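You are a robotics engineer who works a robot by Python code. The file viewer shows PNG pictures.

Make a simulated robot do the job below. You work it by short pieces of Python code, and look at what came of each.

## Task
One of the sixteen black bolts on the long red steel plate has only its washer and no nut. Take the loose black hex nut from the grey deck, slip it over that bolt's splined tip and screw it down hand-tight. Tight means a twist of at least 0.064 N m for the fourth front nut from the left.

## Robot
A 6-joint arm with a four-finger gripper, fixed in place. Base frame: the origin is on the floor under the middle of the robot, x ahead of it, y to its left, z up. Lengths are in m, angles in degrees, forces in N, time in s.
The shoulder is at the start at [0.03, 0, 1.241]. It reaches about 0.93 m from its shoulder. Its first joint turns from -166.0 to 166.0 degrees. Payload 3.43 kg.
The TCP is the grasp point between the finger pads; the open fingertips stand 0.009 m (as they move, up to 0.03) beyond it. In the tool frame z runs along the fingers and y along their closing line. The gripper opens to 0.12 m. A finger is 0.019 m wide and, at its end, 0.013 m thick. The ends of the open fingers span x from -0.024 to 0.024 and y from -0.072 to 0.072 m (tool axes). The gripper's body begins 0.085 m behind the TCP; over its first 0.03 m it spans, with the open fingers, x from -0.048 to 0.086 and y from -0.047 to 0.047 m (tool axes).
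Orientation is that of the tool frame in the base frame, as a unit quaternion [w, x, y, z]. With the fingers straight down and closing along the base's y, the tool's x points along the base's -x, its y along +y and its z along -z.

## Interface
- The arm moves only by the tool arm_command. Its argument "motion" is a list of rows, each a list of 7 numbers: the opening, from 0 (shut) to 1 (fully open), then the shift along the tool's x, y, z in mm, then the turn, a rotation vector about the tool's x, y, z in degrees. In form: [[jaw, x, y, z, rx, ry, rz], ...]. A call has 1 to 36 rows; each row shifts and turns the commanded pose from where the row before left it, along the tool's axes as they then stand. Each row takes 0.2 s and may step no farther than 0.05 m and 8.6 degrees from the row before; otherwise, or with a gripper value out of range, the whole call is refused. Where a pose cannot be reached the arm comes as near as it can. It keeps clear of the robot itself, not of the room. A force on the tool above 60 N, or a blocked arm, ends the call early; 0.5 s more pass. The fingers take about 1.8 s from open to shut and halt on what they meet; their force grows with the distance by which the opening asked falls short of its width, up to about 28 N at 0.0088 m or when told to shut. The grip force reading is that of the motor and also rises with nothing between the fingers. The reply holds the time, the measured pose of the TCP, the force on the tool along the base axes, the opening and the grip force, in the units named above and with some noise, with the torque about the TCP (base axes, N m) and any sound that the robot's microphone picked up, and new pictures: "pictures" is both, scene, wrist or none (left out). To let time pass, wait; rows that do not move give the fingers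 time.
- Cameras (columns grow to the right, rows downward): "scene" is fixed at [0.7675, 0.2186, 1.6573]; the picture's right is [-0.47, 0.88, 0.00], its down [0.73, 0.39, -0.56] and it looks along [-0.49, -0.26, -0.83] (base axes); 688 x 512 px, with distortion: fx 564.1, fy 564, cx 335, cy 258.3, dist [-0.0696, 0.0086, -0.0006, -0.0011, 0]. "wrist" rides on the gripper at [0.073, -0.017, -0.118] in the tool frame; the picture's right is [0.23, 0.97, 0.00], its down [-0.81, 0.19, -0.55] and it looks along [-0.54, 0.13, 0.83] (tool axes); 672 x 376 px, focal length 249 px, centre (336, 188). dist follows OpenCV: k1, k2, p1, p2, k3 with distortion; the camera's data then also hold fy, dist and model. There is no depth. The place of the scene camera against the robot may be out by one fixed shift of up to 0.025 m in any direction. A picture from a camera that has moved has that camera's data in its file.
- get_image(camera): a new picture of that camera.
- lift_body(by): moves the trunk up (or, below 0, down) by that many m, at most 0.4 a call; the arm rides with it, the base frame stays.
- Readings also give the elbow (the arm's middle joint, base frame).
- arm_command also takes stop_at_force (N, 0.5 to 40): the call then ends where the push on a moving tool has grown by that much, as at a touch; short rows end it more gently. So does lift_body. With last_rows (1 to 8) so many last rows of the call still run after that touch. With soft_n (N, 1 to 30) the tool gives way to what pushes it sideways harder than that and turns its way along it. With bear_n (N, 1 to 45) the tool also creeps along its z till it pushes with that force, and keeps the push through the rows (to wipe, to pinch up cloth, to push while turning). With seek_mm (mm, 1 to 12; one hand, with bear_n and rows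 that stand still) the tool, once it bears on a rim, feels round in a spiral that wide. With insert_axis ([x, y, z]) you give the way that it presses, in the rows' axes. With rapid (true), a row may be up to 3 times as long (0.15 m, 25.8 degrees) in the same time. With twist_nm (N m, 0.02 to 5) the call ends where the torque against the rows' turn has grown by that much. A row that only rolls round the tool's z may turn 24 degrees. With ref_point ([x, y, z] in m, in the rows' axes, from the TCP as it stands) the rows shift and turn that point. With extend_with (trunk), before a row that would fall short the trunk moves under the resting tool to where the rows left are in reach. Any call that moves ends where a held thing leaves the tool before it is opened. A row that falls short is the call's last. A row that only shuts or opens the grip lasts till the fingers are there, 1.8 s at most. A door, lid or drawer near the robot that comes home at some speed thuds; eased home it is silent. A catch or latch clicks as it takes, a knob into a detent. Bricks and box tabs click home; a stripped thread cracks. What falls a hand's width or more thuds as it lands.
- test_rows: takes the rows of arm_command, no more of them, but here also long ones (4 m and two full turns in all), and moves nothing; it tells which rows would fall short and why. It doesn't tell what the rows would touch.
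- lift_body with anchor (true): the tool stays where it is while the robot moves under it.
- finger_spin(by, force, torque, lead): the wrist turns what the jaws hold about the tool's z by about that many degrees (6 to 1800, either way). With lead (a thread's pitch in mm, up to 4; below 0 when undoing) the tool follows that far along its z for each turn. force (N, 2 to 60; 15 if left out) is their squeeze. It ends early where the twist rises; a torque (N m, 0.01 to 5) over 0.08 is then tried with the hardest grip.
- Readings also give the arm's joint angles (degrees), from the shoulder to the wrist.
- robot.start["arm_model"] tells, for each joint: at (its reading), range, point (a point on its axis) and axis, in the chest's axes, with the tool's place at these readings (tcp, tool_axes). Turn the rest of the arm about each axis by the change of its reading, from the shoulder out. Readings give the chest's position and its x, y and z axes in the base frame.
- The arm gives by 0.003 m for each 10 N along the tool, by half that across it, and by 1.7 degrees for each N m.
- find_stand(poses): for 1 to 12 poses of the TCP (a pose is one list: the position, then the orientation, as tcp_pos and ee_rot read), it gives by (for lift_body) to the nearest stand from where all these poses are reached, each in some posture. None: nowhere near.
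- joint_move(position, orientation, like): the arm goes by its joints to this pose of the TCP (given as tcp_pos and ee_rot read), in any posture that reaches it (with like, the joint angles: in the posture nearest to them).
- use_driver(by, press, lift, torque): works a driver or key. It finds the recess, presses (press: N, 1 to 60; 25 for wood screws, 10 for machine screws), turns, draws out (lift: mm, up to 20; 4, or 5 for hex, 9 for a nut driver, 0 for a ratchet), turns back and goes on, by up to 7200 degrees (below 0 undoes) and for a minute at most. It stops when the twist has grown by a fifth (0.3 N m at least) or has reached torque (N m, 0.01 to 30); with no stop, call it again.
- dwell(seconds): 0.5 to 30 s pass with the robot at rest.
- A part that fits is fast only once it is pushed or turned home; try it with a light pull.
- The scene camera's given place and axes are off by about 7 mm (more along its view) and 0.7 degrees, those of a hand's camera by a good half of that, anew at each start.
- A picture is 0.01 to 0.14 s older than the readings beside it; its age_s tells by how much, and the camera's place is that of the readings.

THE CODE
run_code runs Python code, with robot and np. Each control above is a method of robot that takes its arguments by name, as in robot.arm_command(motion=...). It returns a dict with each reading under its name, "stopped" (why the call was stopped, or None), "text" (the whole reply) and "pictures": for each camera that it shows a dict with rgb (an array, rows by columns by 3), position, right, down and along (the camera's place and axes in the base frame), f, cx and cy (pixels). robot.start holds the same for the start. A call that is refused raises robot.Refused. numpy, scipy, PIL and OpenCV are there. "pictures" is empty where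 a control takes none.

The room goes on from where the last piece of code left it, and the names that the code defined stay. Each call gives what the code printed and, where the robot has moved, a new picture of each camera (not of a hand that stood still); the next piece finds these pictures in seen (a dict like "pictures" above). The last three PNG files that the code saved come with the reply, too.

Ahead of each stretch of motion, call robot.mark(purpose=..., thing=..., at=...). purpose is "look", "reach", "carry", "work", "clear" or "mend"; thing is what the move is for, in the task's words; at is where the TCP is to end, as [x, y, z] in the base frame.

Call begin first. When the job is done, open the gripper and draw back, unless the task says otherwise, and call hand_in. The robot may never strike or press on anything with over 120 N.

Request:
begin()

```text
The code runs in /workdir/runs/start0.
time_s: 0.0
tcp_pos: [0.5529, -0.0684, 1.1838]
ee_rot: [0.0, 0.0, 1.0, 0.0]
wrist_force: [0.2, -0.3, 0.3]
ft_torque: [-0.01, 0.01, -0.03]
opening: 0.1194
gripper_force: 0.0
joint angles: [7.4, 30.8, 0.0, 82.3, 0.0, 67.0, -7.4]
elbow: [0.2389, -0.0265, 1.5239]
trunk travel left (down, up): [-0.152, 0.288]
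chest position: [-0.0008, 0.0008, 1.2409]
chest axes: [[1.0, -0.0002, 0.0], [0.0002, 1.0, 0.0], [0.0, 0.0, 1.0]]
at 0 s; pictures: scene, wrist
```

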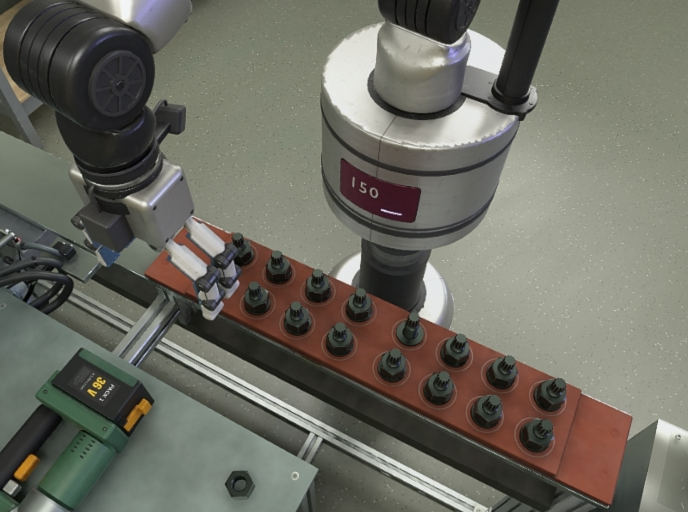

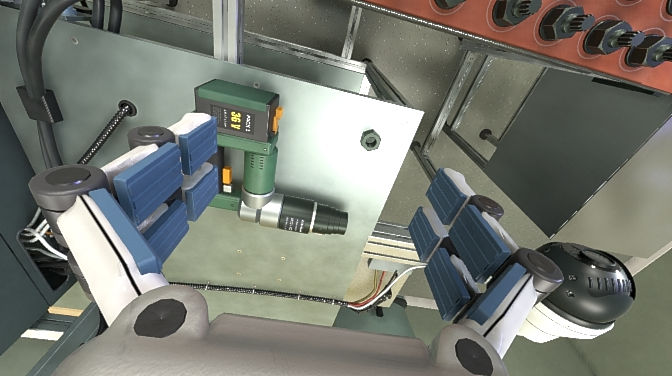

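```python
import numpy as np, cv2
from PIL import Image
s=robot.start
print({k:v for k,v in s.items() if k not in('pictures','text')})
for c,p in s['pictures'].items():
    print(c,{k:v for k,v in p.items() if k!='rgb'})
def crop(p,x0,y0,x1,y1,k,name):
    im=Image.fromarray(p['rgb'] if isinstance(p,dict) else p).crop((x0,y0,x1,y1)).resize(((x1-x0)*k,(y1-y0)*k),Image.BICUBIC); im.save(name)
S0=s['pictures']['scene'];W0=s['pictures']['wrist']
crop(S0,200,210,640,512,3,'a.png')
crop(W0,336,0,672,188,4,'b.png')
crop(S0,340,280,500,410,7,'c.png')
```

```text
{'stopped': None, 'time_s': 0.0, 'tcp_pos': [0.5529, -0.0684, 1.1838], 'ee_rot': [0.0, 0.0, 1.0, 0.0], 'wrist_force': [0.2, -0.3, 0.3], 'ft_torque': [-0.01, 0.01, -0.03], 'opening': 0.1194, 'gripper_force': 0.0, 'joint angles': [7.4, 30.8, 0.0, 82.3, 0.0, 67.0, -7.4], 'elbow': [0.2389, -0.0265, 1.5239], 'trunk travel left (down, up)': [-0.152, 0.288], 'chest position': [-0.0008, 0.0008, 1.2409], 'chest axes': [[1.0, -0.0002, 0.0], [0.0002, 1.0, 0.0], [0.0, 0.0, 1.0]], 'arm_model': {'at': [7.43, 30.76, 0.0, 82.27, 0.0, 66.98, -7.42], 'range': [[-164.0, 164.0], [-84.0, 118.0], [0.0, 0.0], [2.0, 147.0], [-164.0, 164.0], [-115.0, 115.0], [-172.0, 172.0]], 'point': [[0.03, 0.0, -0.1638], [0.03, 0.0, 0.0], [0.0838, -0.007, 0.0912], [0.2409, -0.0275, 0.2849], [0.3505, -0.0418, 0.2781], [0.5531, -0.0682, 0.1913], [0.5531, -0.0682, 0.1213]], 'axis': [[0.0, 0.0, -1.0], [0.1293, 0.9916, 0.0], [0.0, 0.0, 0.0], [0.1293, 0.9916, 0.0], [0.9126, -0.119, -0.3912], [0.1293, 0.9916, 0.0], [-0.0001, 0.0, -1.0]], 'slides': [False, False, False, False, False, False, False], 'tcp': [0.5531, -0.0682, -0.0567], 'tool_axes': [[-1.0, 0.0002, 0.0001], [0.0002, 1.0, 0.0], [-0.0001, 0.0, -1.0]]}}
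scene {'position': array([0.7675, 0.2186, 1.6573]), 'right': array([-0.4726,  0.8813,  0.    ]), 'down': array([ 0.732 ,  0.3925, -0.5569]), 'along': array([-0.4908, -0.2632, -0.8306]), 'f': 564.1, 'cx': 335.0, 'cy': 258.3, 'fy': 564.0, 'dist': array([-0.0696,  0.0086, -0.0006, -0.0011,  0.    ]), 'model': 'radial', 'age_s': 0.086}
wrist {'position': array([ 0.4797, -0.0842,  1.3017]), 'right': array([-0.2313,  0.9728,  0.0015]), 'down': array([0.811 , 0.192 , 0.5527]), 'along': array([ 0.5374,  0.1291, -0.8334]), 'f': 248.6, 'cx': 336.0, 'cy': 188.0, 'age_s': 0.02}
at 0 s; pictures: a.png, b.png, c.png
```

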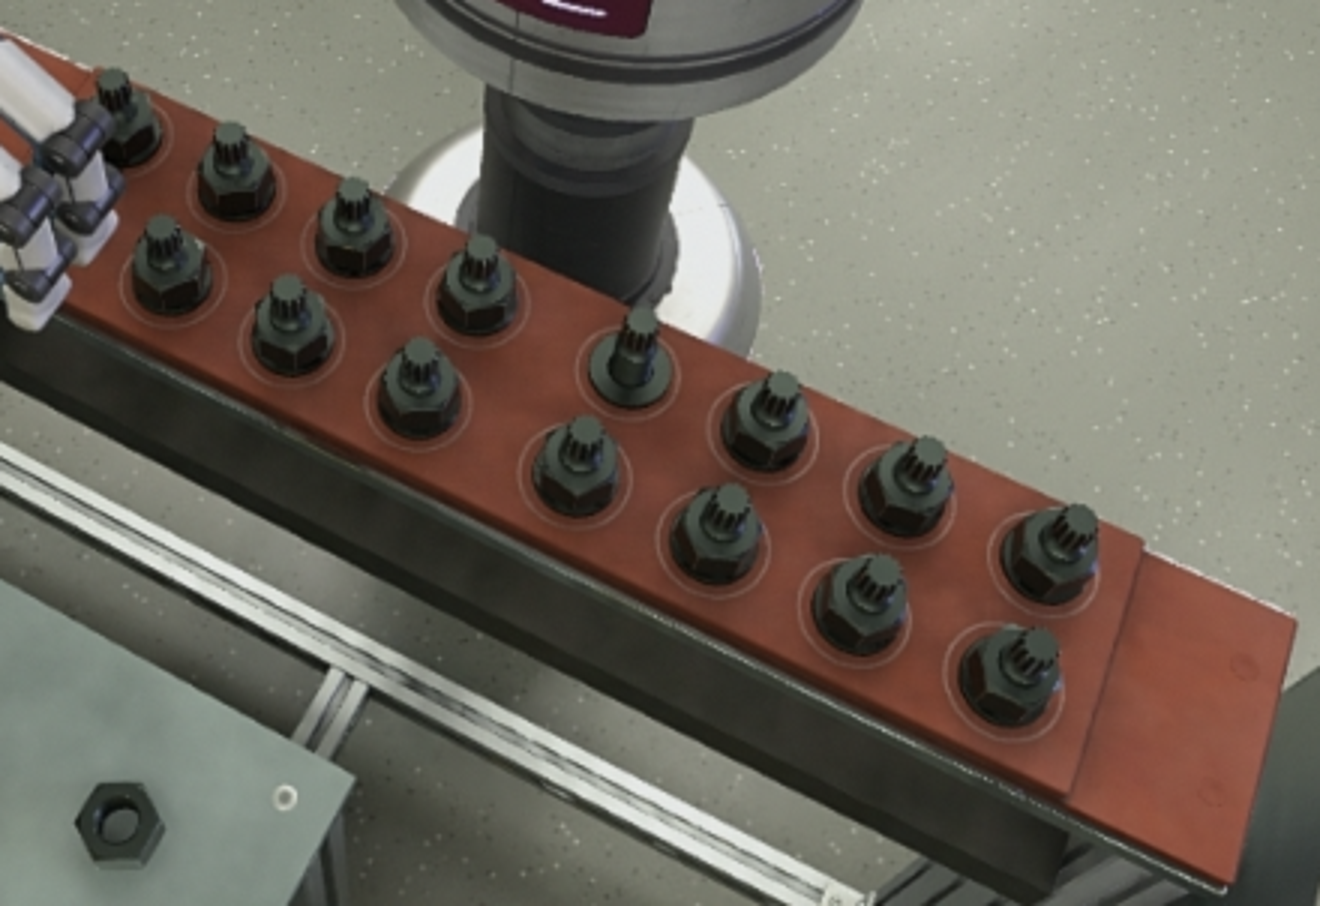

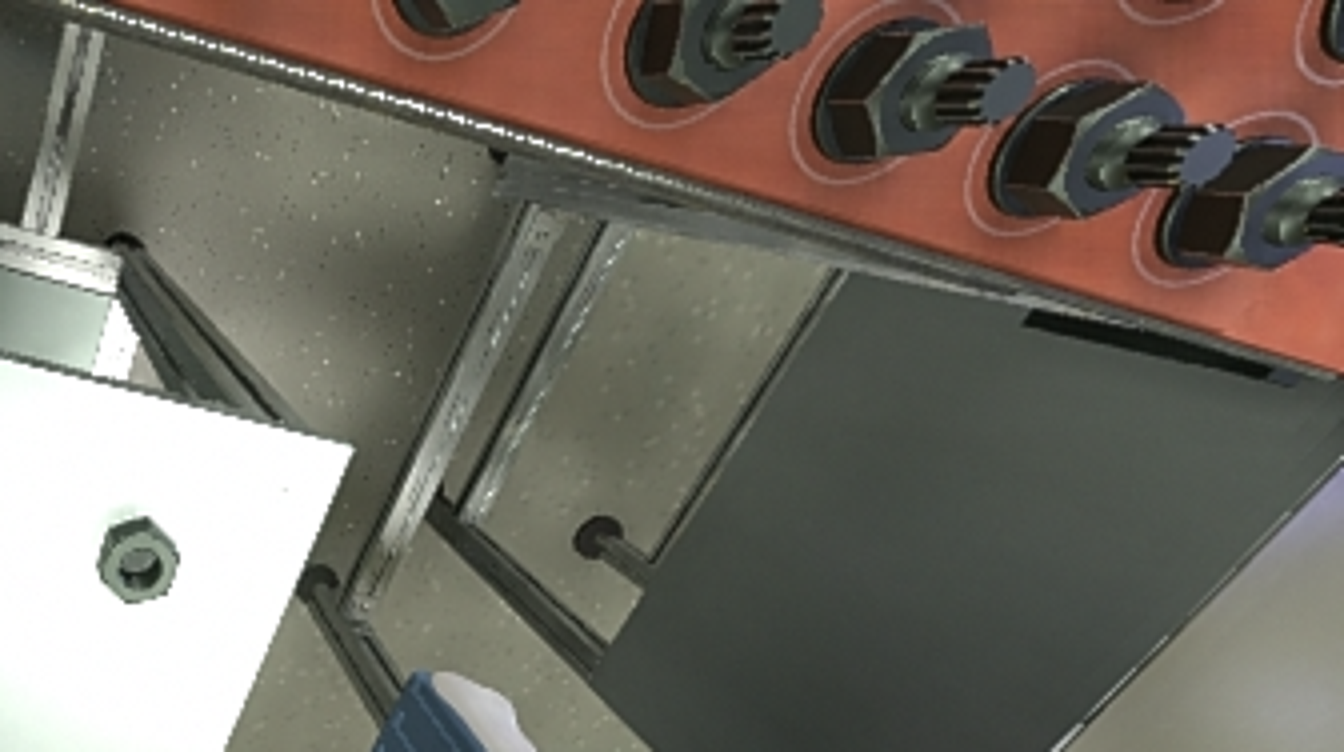

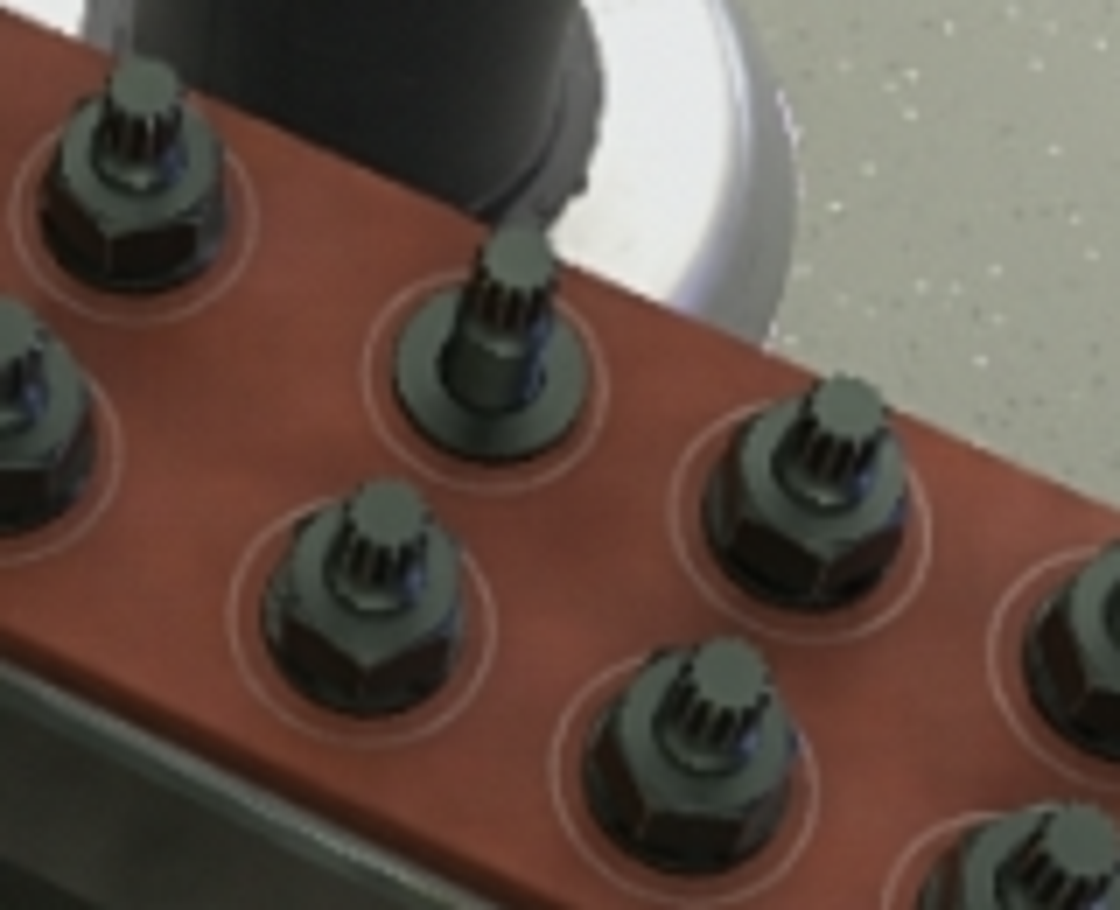

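```python
from scipy.spatial.transform import Rotation as R
def ray(p,u,v):
    # u,v in continuous coords where pixel centre = index+0.5
    u=u-0.5;v=v-0.5
    if 'dist' in p:
        K=np.array([[p['f'],0,p['cx']],[0,p['fy'],p['cy']],[0,0,1]])
        x,y=cv2.undistortPoints(np.array([[[u,v]]],float),K,np.array(p['dist']))[0,0]
    else: x=(u+0.5-p['cx'])/p['f'];y=(v+0.5-p['cy'])/p['f']
    d=x*np.array(p['right'])+y*np.array(p['down'])+np.array(p['along'])
    return np.array(p['position']),d/np.linalg.norm(d)
def proj(p,X):
    X=np.atleast_2d(X)-p['position']
    c=np.stack([X@p['right'],X@p['down'],X@p['along']],1)
    if 'dist' in p:
        K=np.array([[p['f'],0,p['cx']],[0,p['fy'],p['cy']],[0,0,1]])
        return cv2.projectPoints(c,np.zeros(3),np.zeros(3),K,np.array(p['dist']))[0][:,0]+0.5
    return c[:,:2]/c[:,2:]*p['f']+[p['cx'],p['cy']]
def tri(*rs):
    A=sum(np.eye(3)-np.outer(d,d) for o,d in rs);b=sum((np.eye(3)-np.outer(d,d))@o for o,d in rs)
    X=np.linalg.solve(A,b)
    return X.round(4),[round(float(np.linalg.norm(np.cross(X-o,d))),4) for o,d in rs]
def atz(r,z):
    o,d=r;return o+d*(z-o[2])/d[2]
print('nut',tri(ray(S0,240,484),ray(W0,370.7,142)))
print('corner',tri(ray(S0,318.3,468.3),ray(W0,424.5,112)))
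print('tip6',tri(ray(S0,200+732/3,210+498/3),ray(W0,587.2,22.5)))
print('tip7',tri(ray(S0,200+884/3,210+570/3),ray(W0,336+1207/4,155/4)))
print('tip5',tri(ray(S0,200+586/3,210+430/3),ray(W0,336+797/4,20/4)))
print('ring6',tri(ray(S0,200+713/3,210+548/3),ray(W0,336+878/4,92/4)))
crop(S0,215,460,265,510,18,'a.png')
crop(W0,350,120,390,160,22,'b.png')
crop(W0,0,0,672,376,2,'c.png')
```

```text
nut (array([0.6698, 0.0253, 0.8232]), [0.0115, 0.0115])
corner (array([0.5921, 0.1106, 0.8124]), [0.0141, 0.0141])
tip6 (array([0.4203, 0.2146, 0.9265]), [0.0151, 0.0151])
tip7 (array([0.4207, 0.2887, 0.9285]), [0.0155, 0.0155])
tip5 (array([0.42  , 0.1408, 0.925 ]), [0.0156, 0.0156])
ring6 (array([0.4216, 0.2166, 0.8696]), [0.0167, 0.0167])
at 0 s; pictures: a.png, b.png, c.png
```

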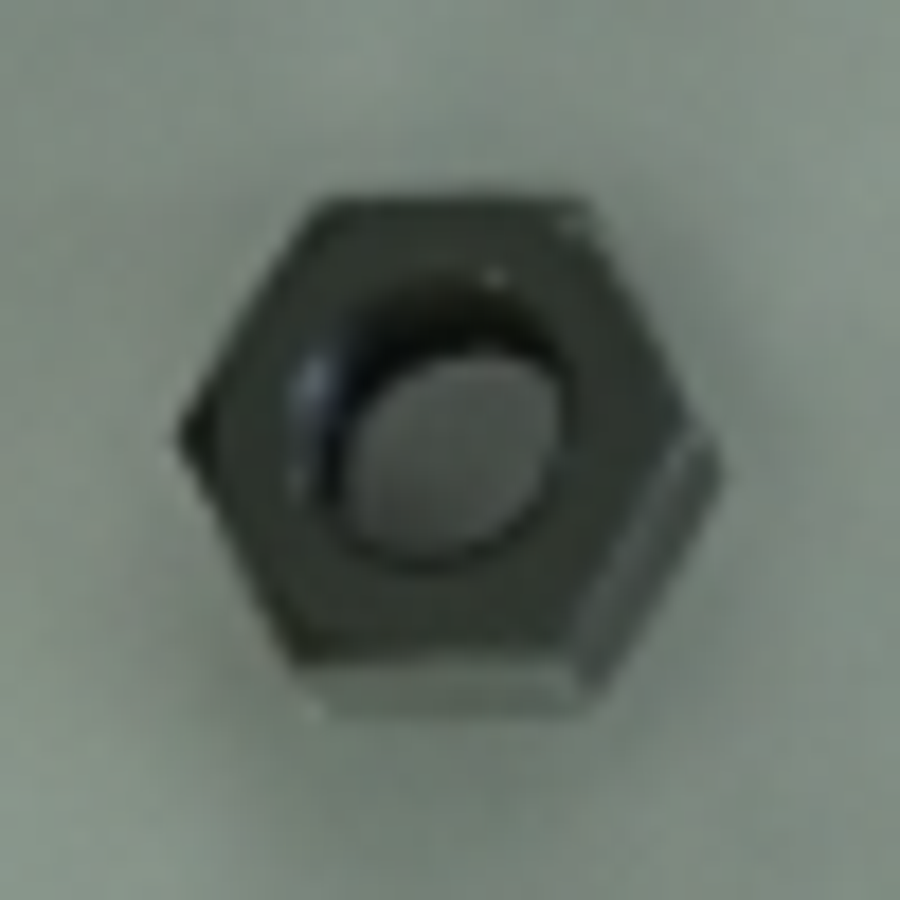

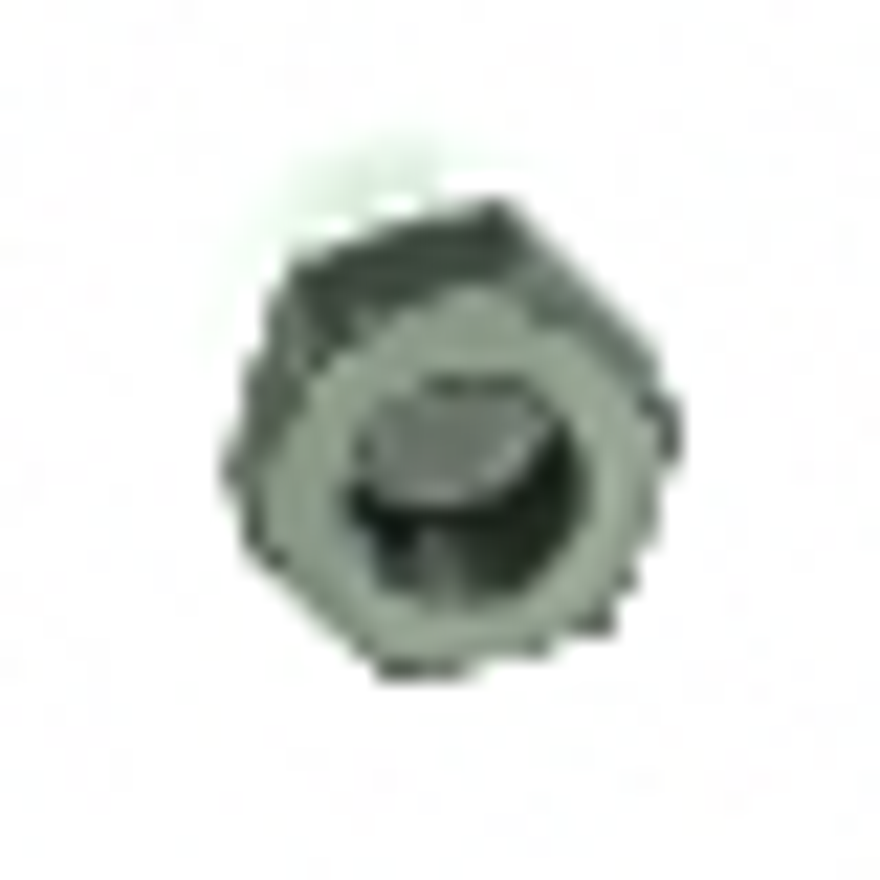

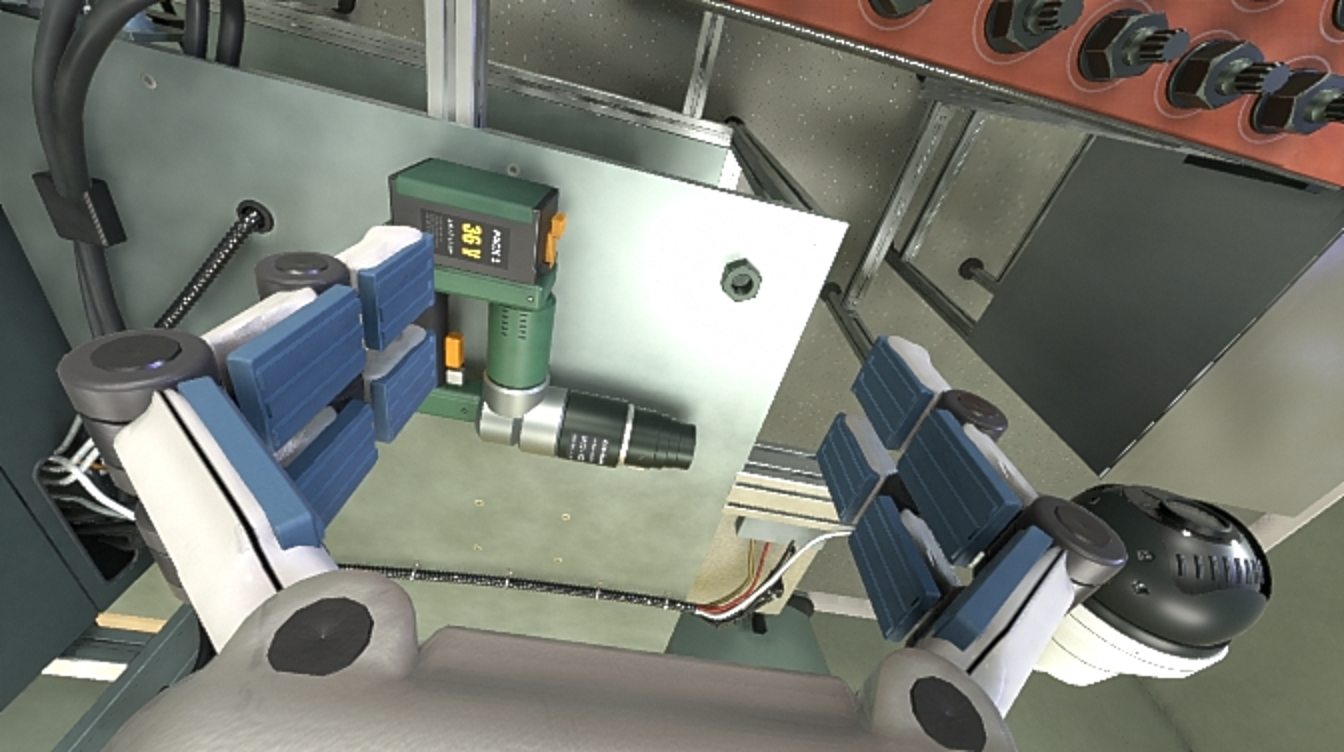

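```python
for z in (0.80,0.82,0.84,0.86):
    print(z,atz(ray(W0,371,142.2),z).round(4),atz(ray(S0,239,483.7),z).round(4))
c=[(320,200),(590,197),(700,420),(575,660),(295,665),(175,435)]
P=np.array([atz(ray(S0,215+u/18,460+v/18),0.82) for u,v in c])
m=P.mean(0);print(np.linalg.norm(P-m,axis=1),np.degrees(np.arctan2(*(P-m)[:,1::-1].T)))
print('bolt',atz(ray(S0,340+518/7,280+258/7),0.927),atz(ray(S0,340+391/7,280+513/7),0.927))
q=[0,0,1,0]
print(robot.find_stand(poses=[[0.67,0.025,0.80]+q,[0.67,0.025,0.95]+q,[0.35,0.14,1.0]+q,[0.35,0.14,0.88]+q]))
print(robot.test_rows(motion=[[0.6,-117,93,230,0,0,0],[0.6,0,0,140,0,0,0],[0.6,0,0,20,0,0,0],[0.6,0,0,-200,0,0,0],[0.6,320,115,0,0,0,0],[0.6,0,0,110,0,0,0]]))
```

```text
0.8 [0.6704 0.0396 0.8   ] [0.6757 0.0098 0.8   ]
0.82 [0.6628 0.0346 0.82  ] [0.6778 0.0147 0.82  ]
0.84 [0.6552 0.0297 0.84  ] [0.68   0.0195 0.84  ]
0.86 [0.6476 0.0248 0.86  ] [0.6821 0.0244 0.86  ]
[0.02095076 0.02073301 0.02039125 0.02120312 0.02069327 0.02119833] [-118.93950382  178.48738503  120.36491185   62.40434495   -0.7574378
  -59.81592724]
bolt [0.37179718 0.13660746 0.927     ] [0.43679862 0.13753617 0.927     ]
{'stopped': None, 'text': 'by: -0.1', 'by': -0.1, 'pictures': {}}
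{'stopped': None, 'text': 'every row is in reach', 'every row is in reach': '', 'pictures': {}}
at 0 s; pictures: scene, wrist
```

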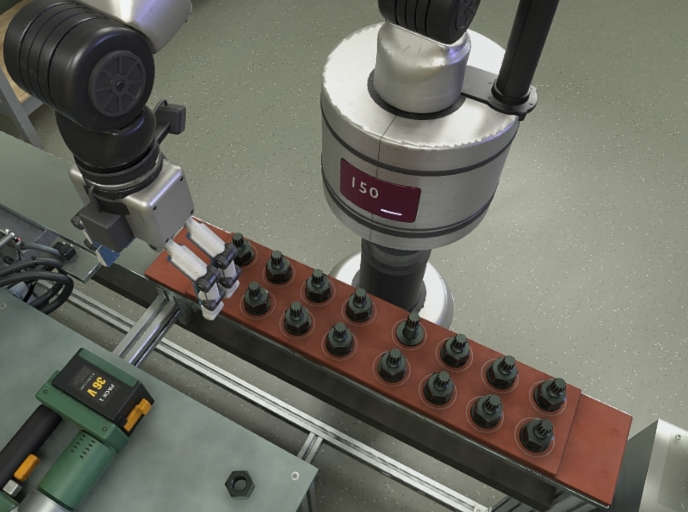

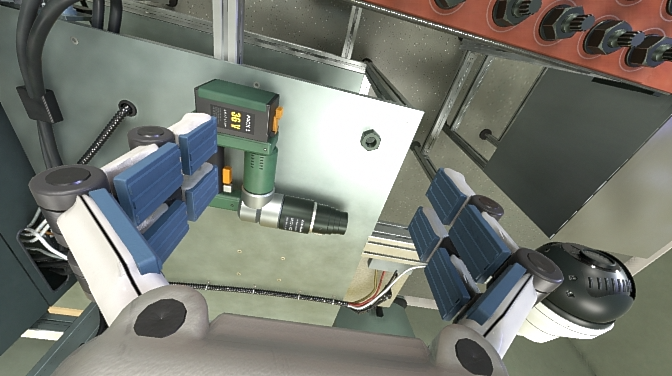

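```python
def rot(r):
    w,x,y,z=r['ee_rot'];return R.from_quat([x,y,z,w])
DOWN=R.from_quat([0,1,0,0])
def yaw(a): return R.from_euler('z',a,degrees=True)*DOWN
cmd=dict(p=np.array(s['tcp_pos']),R=DOWN,j=1.0)
log=[]
def show(r):
    print(r['text'])
def rows_for(poses):
    p,Rr=cmd['p'],cmd['R'];rows=[]
    for (pn,Rn,j) in poses:
        rows.append([float(j)]+list(map(float,Rr.inv().apply(pn-p)*1000))+list(map(float,(Rr.inv()*Rn).as_rotvec(degrees=True))))
        p,Rr=pn,Rn
    return rows
def line(p1,R1=None,j1=None,n=8,ctrl=None):
    p0,R0,j0=cmd['p'],cmd['R'],cmd['j'];p1=np.array(p1,float)
    R1=R0 if R1 is None else R1;j1=j0 if j1 is None else j1
    rv=(R0.inv()*R1).as_rotvec();out=[]
    pts=[p0]+[np.array(c,float) for c in (ctrl or [])]+[p1]
    for i in range(1,n+1):
        t=i/n;t=t*t*(3-2*t)
        q=pts
        while len(q)>1:q=[a*(1-t)+b*t for a,b in zip(q[:-1],q[1:])]
        out.append((q[0],R0*R.from_rotvec(rv*t),j0+(j1-j0)*t))
    return out
def go(poses,**kw):
    r=robot.arm_command(motion=rows_for(poses),**kw)
    cmd['p'],cmd['R'],cmd['j']=poses[-1]
    show(r);log.append(r);return r
robot.mark(purpose='reach',thing='loose black hex nut',at=[0.66,0.034,0.94])
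r=go(line([0.66,0.034,0.94],DOWN,0.58,n=11))
W1=robot.get_image(camera='wrist')['pictures']['wrist'];S1=robot.get_image(camera='scene')['pictures']['scene'];r1=r
print({k:v for k,v in W1.items() if k!='rgb'})
crop(W1,0,0,672,376,2,'a.png')
```

```text
time_s: 2.6
tcp_pos: [0.6597, 0.0353, 0.9402]
ee_rot: [0.0, 0.0, 1.0, 0.001]
wrist_force: [-1.0, -0.6, -0.2]
ft_torque: [-0.02, 0.02, 0.0]
opening: 0.071
gripper_force: 0.0
joint angles: [-3.1, 67.7, 0.0, 56.6, 0.2, 55.8, 3.1]
elbow: [0.3748, 0.0195, 1.3401]
joints allow a turn about the tool's z of: [170.0, -170.0]
trunk travel left (down, up): [-0.152, 0.288]
chest position: [-0.0007, 0.0007, 1.2409]
chest axes: [[1.0, 0.0, -0.0001], [0.0, 1.0, 0.0001], [0.0001, -0.0001, 1.0]]
{'position': array([0.5869, 0.0178, 1.057 ]), 'right': array([-0.2284,  0.9735,  0.0025]), 'down': array([0.8121, 0.189 , 0.5521]), 'along': array([ 0.537 ,  0.1281, -0.8338]), 'f': 248.6, 'cx': 336.0, 'cy': 188.0, 'age_s': 0.02}
at 3 s; pictures: scene, wrist, a.png
```

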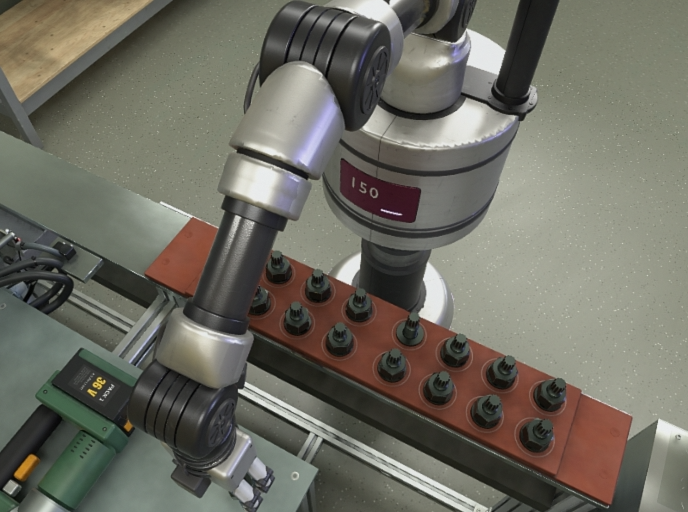

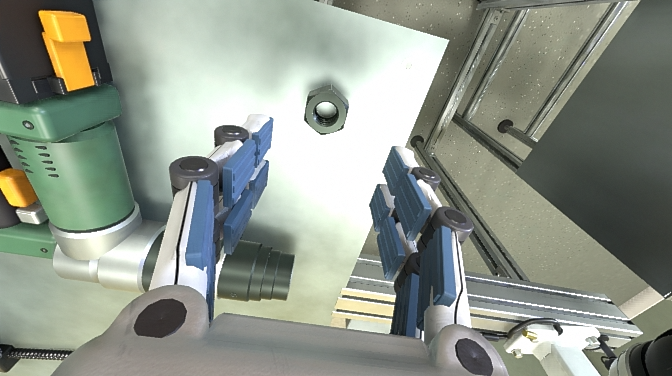

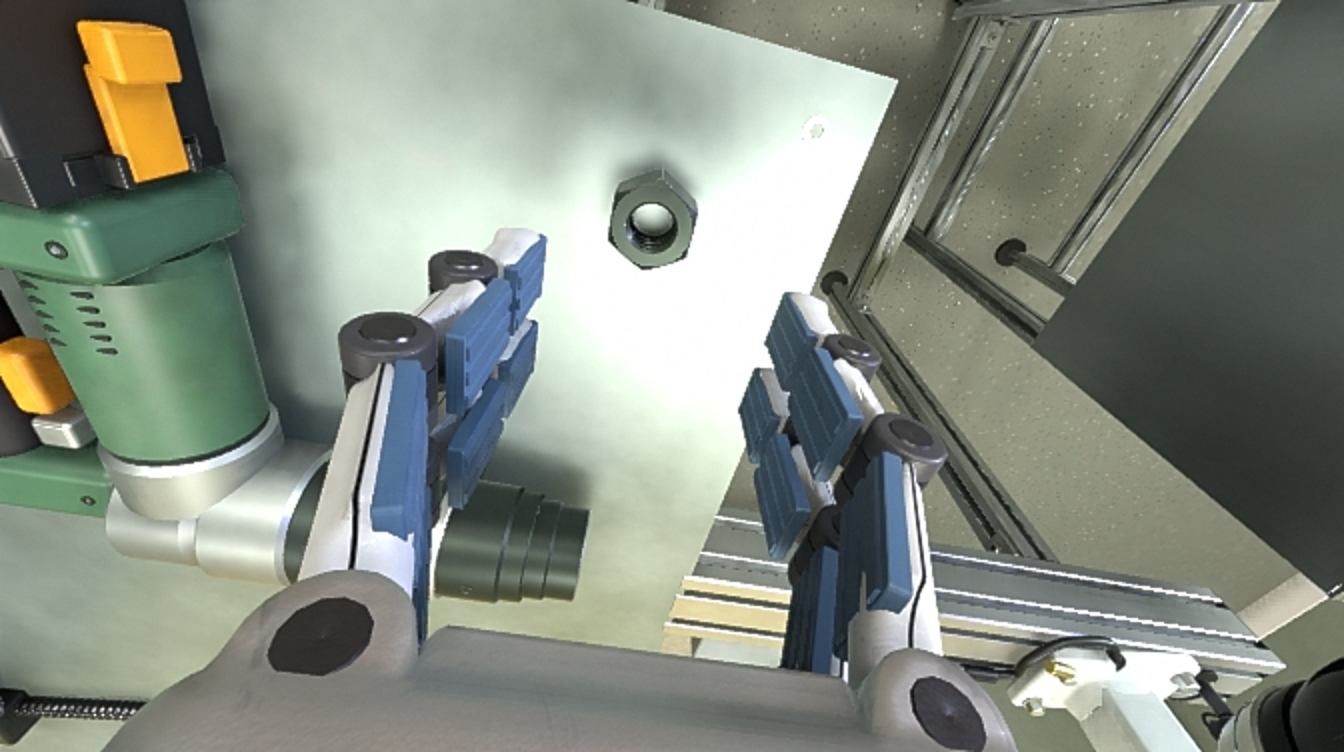

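```python
crop(W1,295,75,360,140,14,'a.png')
crop(W1,215,105,295,225,9,'b.png')
crop(W1,355,135,445,255,9,'c.png')
print('nut',tri(ray(W1,325.7,113),ray(W0,371,142.2)))
print('corner',tri(ray(W1,448.5,40),ray(W0,424.5,112)))
print(proj(W1,np.array(r1['tcp_pos'])))
```

```text
nut (array([0.645 , 0.0235, 0.8655]), [0.0005, 0.0005])
corner (array([0.577 , 0.1089, 0.8313]), [0.0023, 0.0023])
[[336.20918693 184.31391594]]
at 3 s; pictures: a.png, b.png, c.png
```

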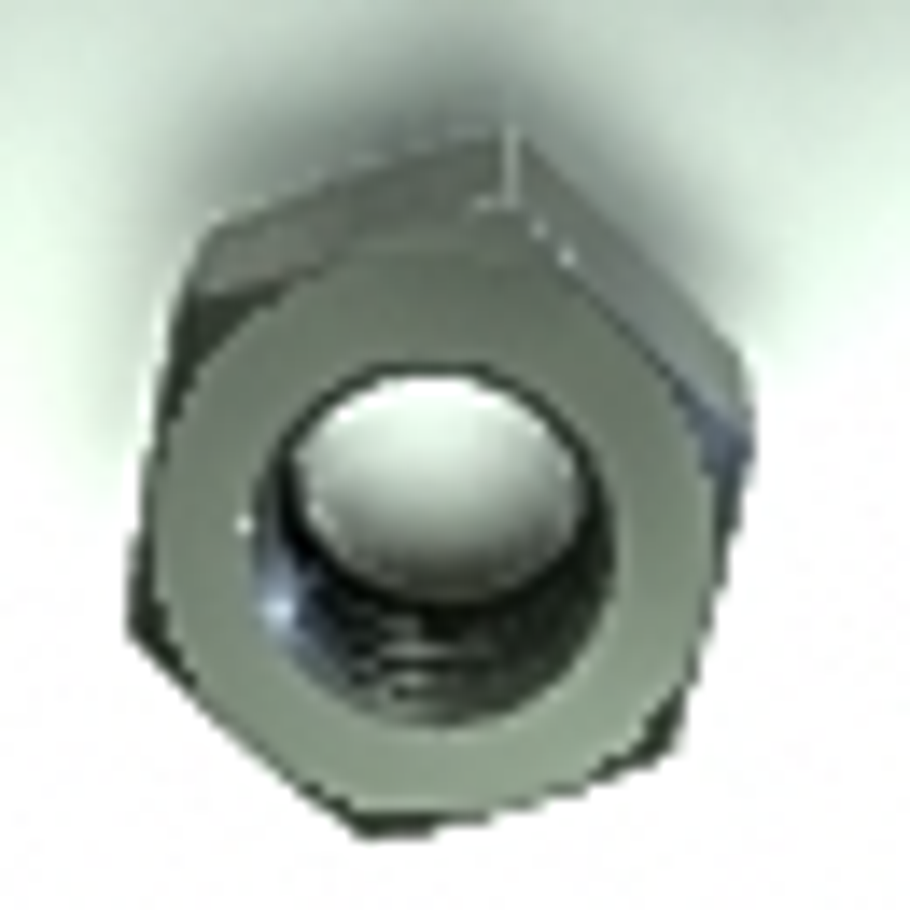

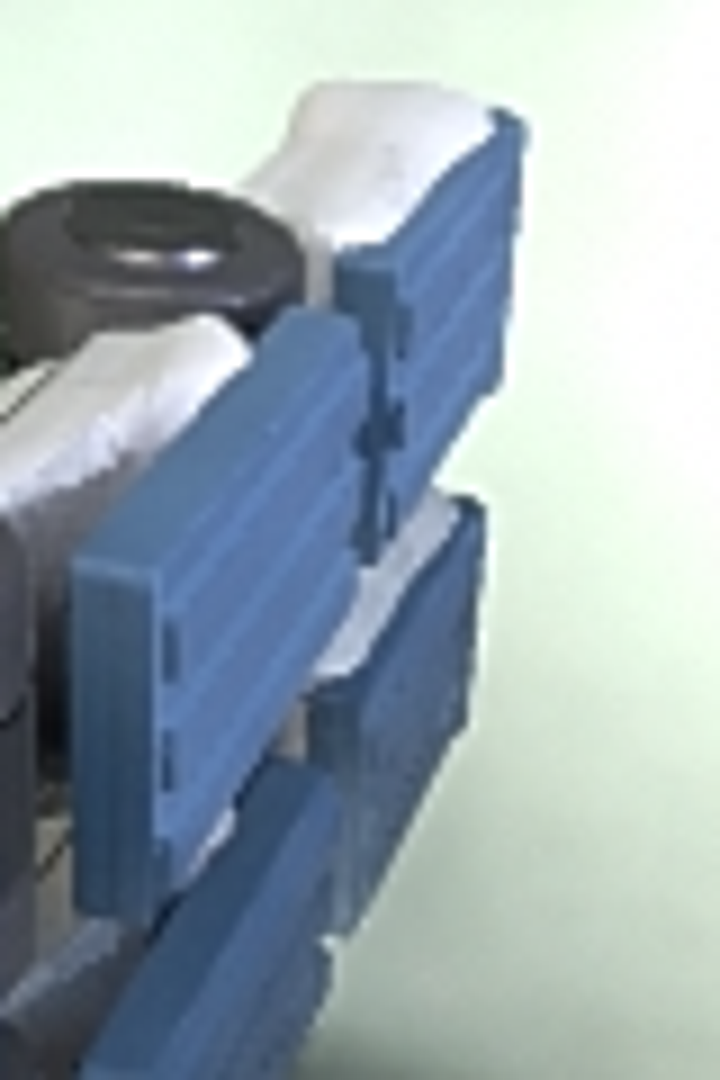

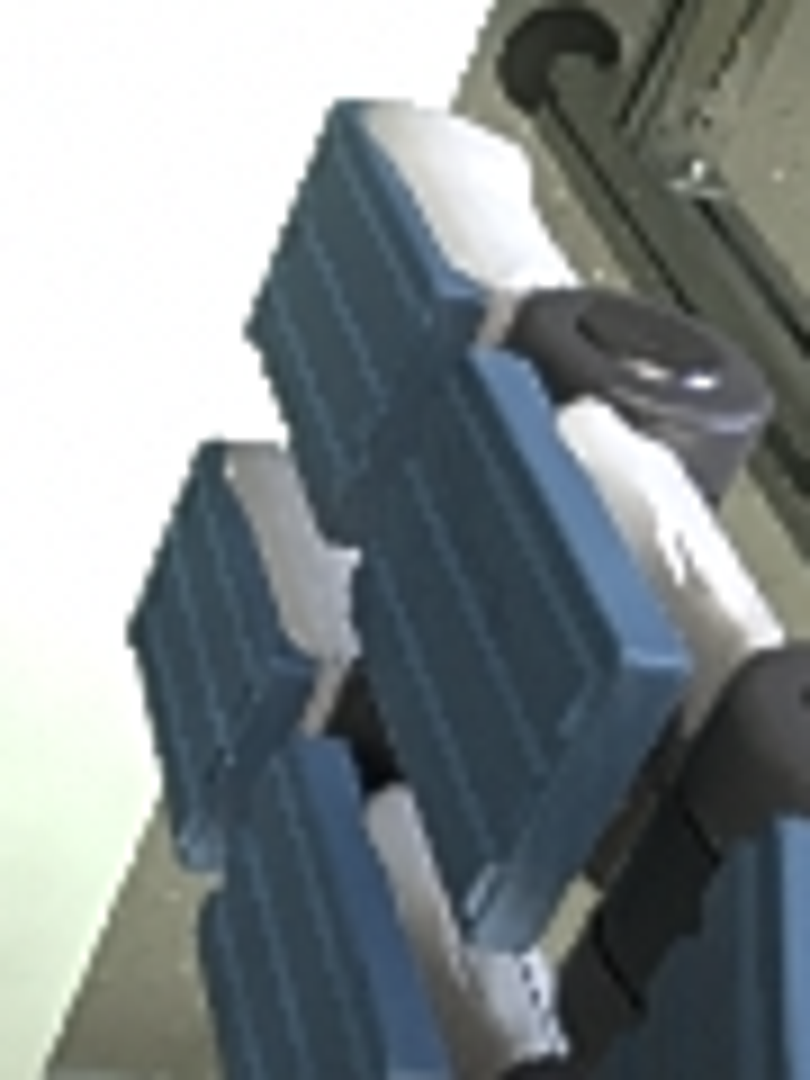

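```python
crop(W0,160,105,240,230,9,'a.png')
crop(W0,395,155,485,275,9,'b.png')
crop(S0,0,330,340,512,4,'c.png')
def toolcam(p,r):
    Rr=rot(r);return Rr.inv().apply(p['position']-np.array(r['tcp_pos'])),Rr.inv().apply(np.array([p['right'],p['down'],p['along']]))
print(toolcam(W0,s));print(toolcam(W1,r1))
for z in (0.009,0.015,0.02,0.025):
    print(z,proj(W1,np.array(r1['tcp_pos'])+rot(r1).apply([[x,y,z] for y in(-.0355,.0355) for x in(.024,.005,-.005,-.024)])).round(1).tolist())
print(proj(W0,np.array(s['tcp_pos'])+rot(s).apply([[x,y,.009] for y in(-.0597,.0597) for x in(.024,.005,-.005,-.024)])).round(1).tolist())
```

```text
(array([ 0.0732, -0.0158, -0.1179]), array([[ 0.2313,  0.9728, -0.0015],
       [-0.811 ,  0.192 , -0.5527],
       [-0.5374,  0.1291,  0.8334]]))
(array([ 0.0728    , -0.01726637, -0.11683477]), array([[ 2.28400000e-01,  9.73503053e-01, -5.52996947e-04],
       [-8.12100000e-01,  1.90103821e-01, -5.51720896e-01],
       [-5.37000000e-01,  1.26432145e-01,  8.34054532e-01]]))
0.009 [[280.1, 123.8], [276.5, 156.1], [274.7, 171.3], [271.8, 197.2], [408.4, 152.4], [396.1, 180.7], [390.3, 194.1], [380.4, 217.2]]
0.015 [[282.2, 120.1], [278.5, 151.5], [276.8, 166.3], [273.8, 191.8], [405.9, 147.8], [394.2, 175.6], [388.6, 188.7], [379.0, 211.5]]
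0.02 [[283.8, 117.2], [280.1, 147.9], [278.4, 162.5], [275.4, 187.5], [403.9, 144.3], [392.6, 171.5], [387.3, 184.5], [378.0, 206.9]]
0.025 [[285.3, 114.4], [281.7, 144.5], [279.9, 158.8], [276.9, 183.4], [402.0, 141.0], [391.2, 167.7], [386.0, 180.5], [377.0, 202.6]]
[[229.4, 112.0], [229.3, 145.7], [229.3, 161.5], [229.3, 188.4], [444.4, 160.4], [429.9, 187.5], [423.1, 200.3], [411.2, 222.4]]
at 3 s; pictures: a.png, b.png, c.png
```

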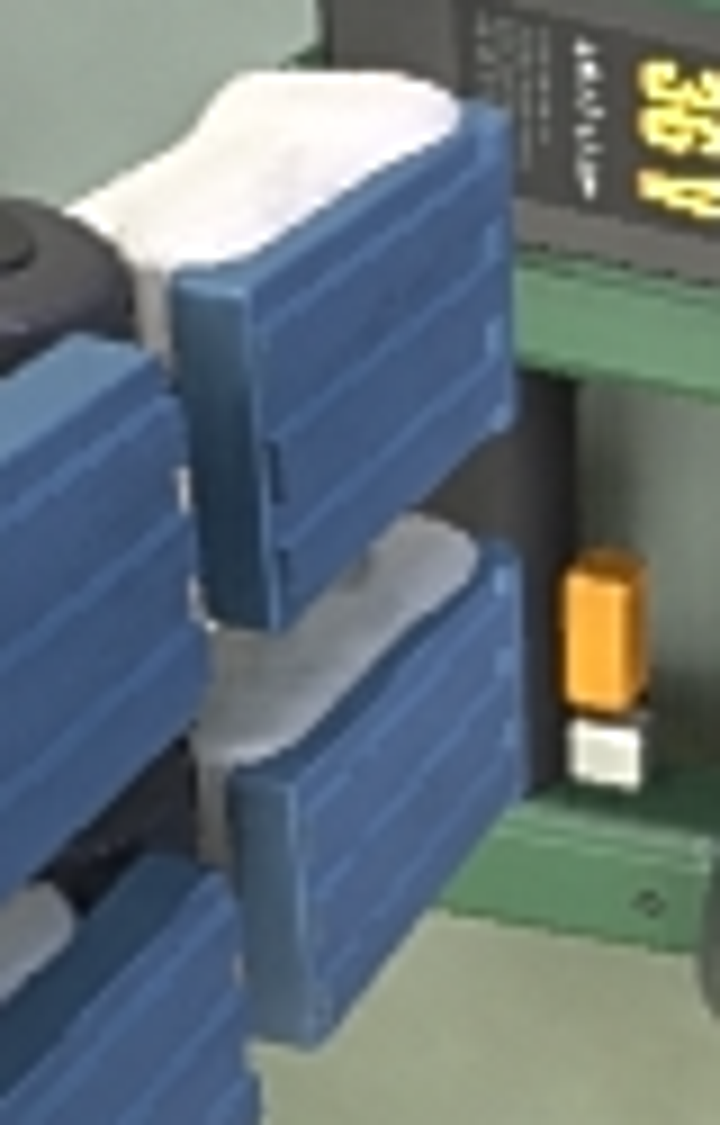

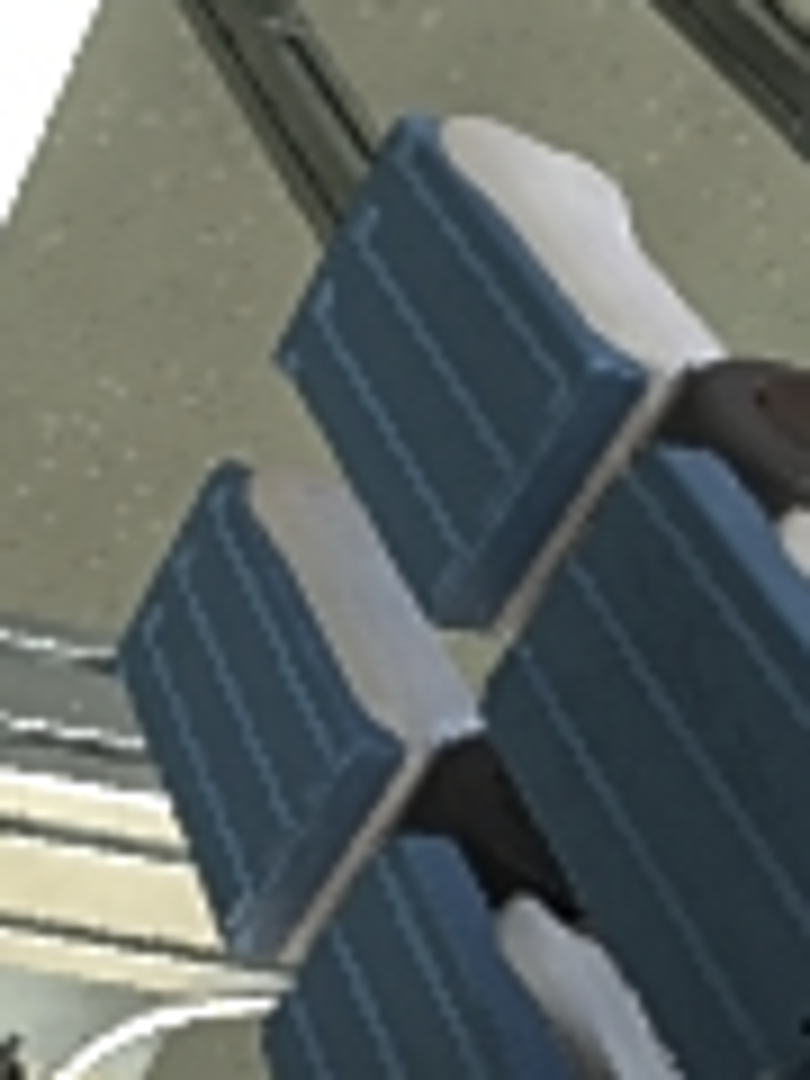

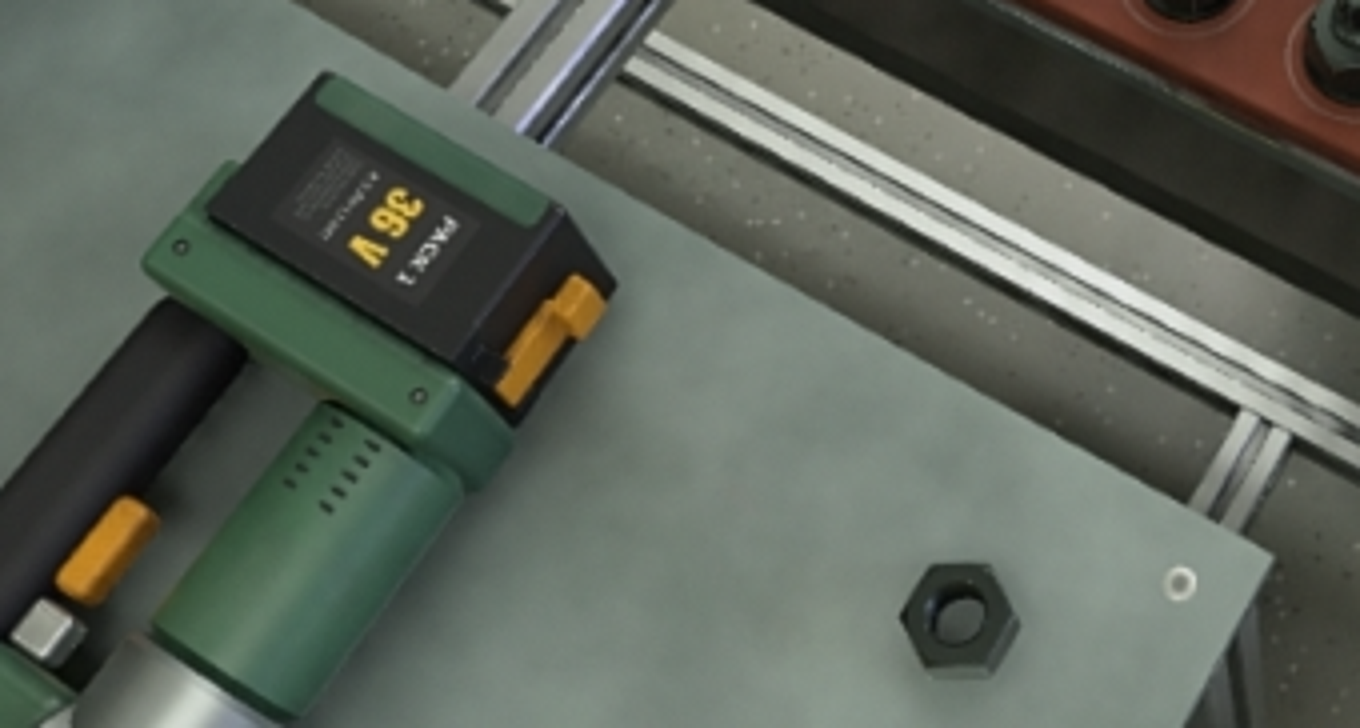

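```python
for i in range(4):
    g=robot.get_image(camera='wrist');p=g['pictures']['wrist']
    print(p['position'],p['right'],p['along'],{k:v for k,v in g.items() if k not in('pictures',)})
crop(W0,180,65,380,250,6,'a.png')
crop(W1,0,0,320,320,4,'b.png')
crop(W0,380,20,672,260,4,'c.png')
```

```text
[0.5869 0.0178 1.057 ] [-0.2284  0.9735  0.0025] [ 0.537   0.1281 -0.8338] {'stopped': None, 'text': 'taken', 'taken': ''}
[0.5869 0.0178 1.057 ] [-0.2284  0.9735  0.0025] [ 0.537   0.1281 -0.8338] {'stopped': None, 'text': 'taken', 'taken': ''}
[0.5869 0.0178 1.057 ] [-0.2284  0.9735  0.0025] [ 0.537   0.1281 -0.8338] {'stopped': None, 'text': 'taken', 'taken': ''}
[0.5869 0.0178 1.057 ] [-0.2284  0.9735  0.0025] [ 0.537   0.1281 -0.8338] {'stopped': None, 'text': 'taken', 'taken': ''}
at 3 s; pictures: a.png, b.png, c.png
```

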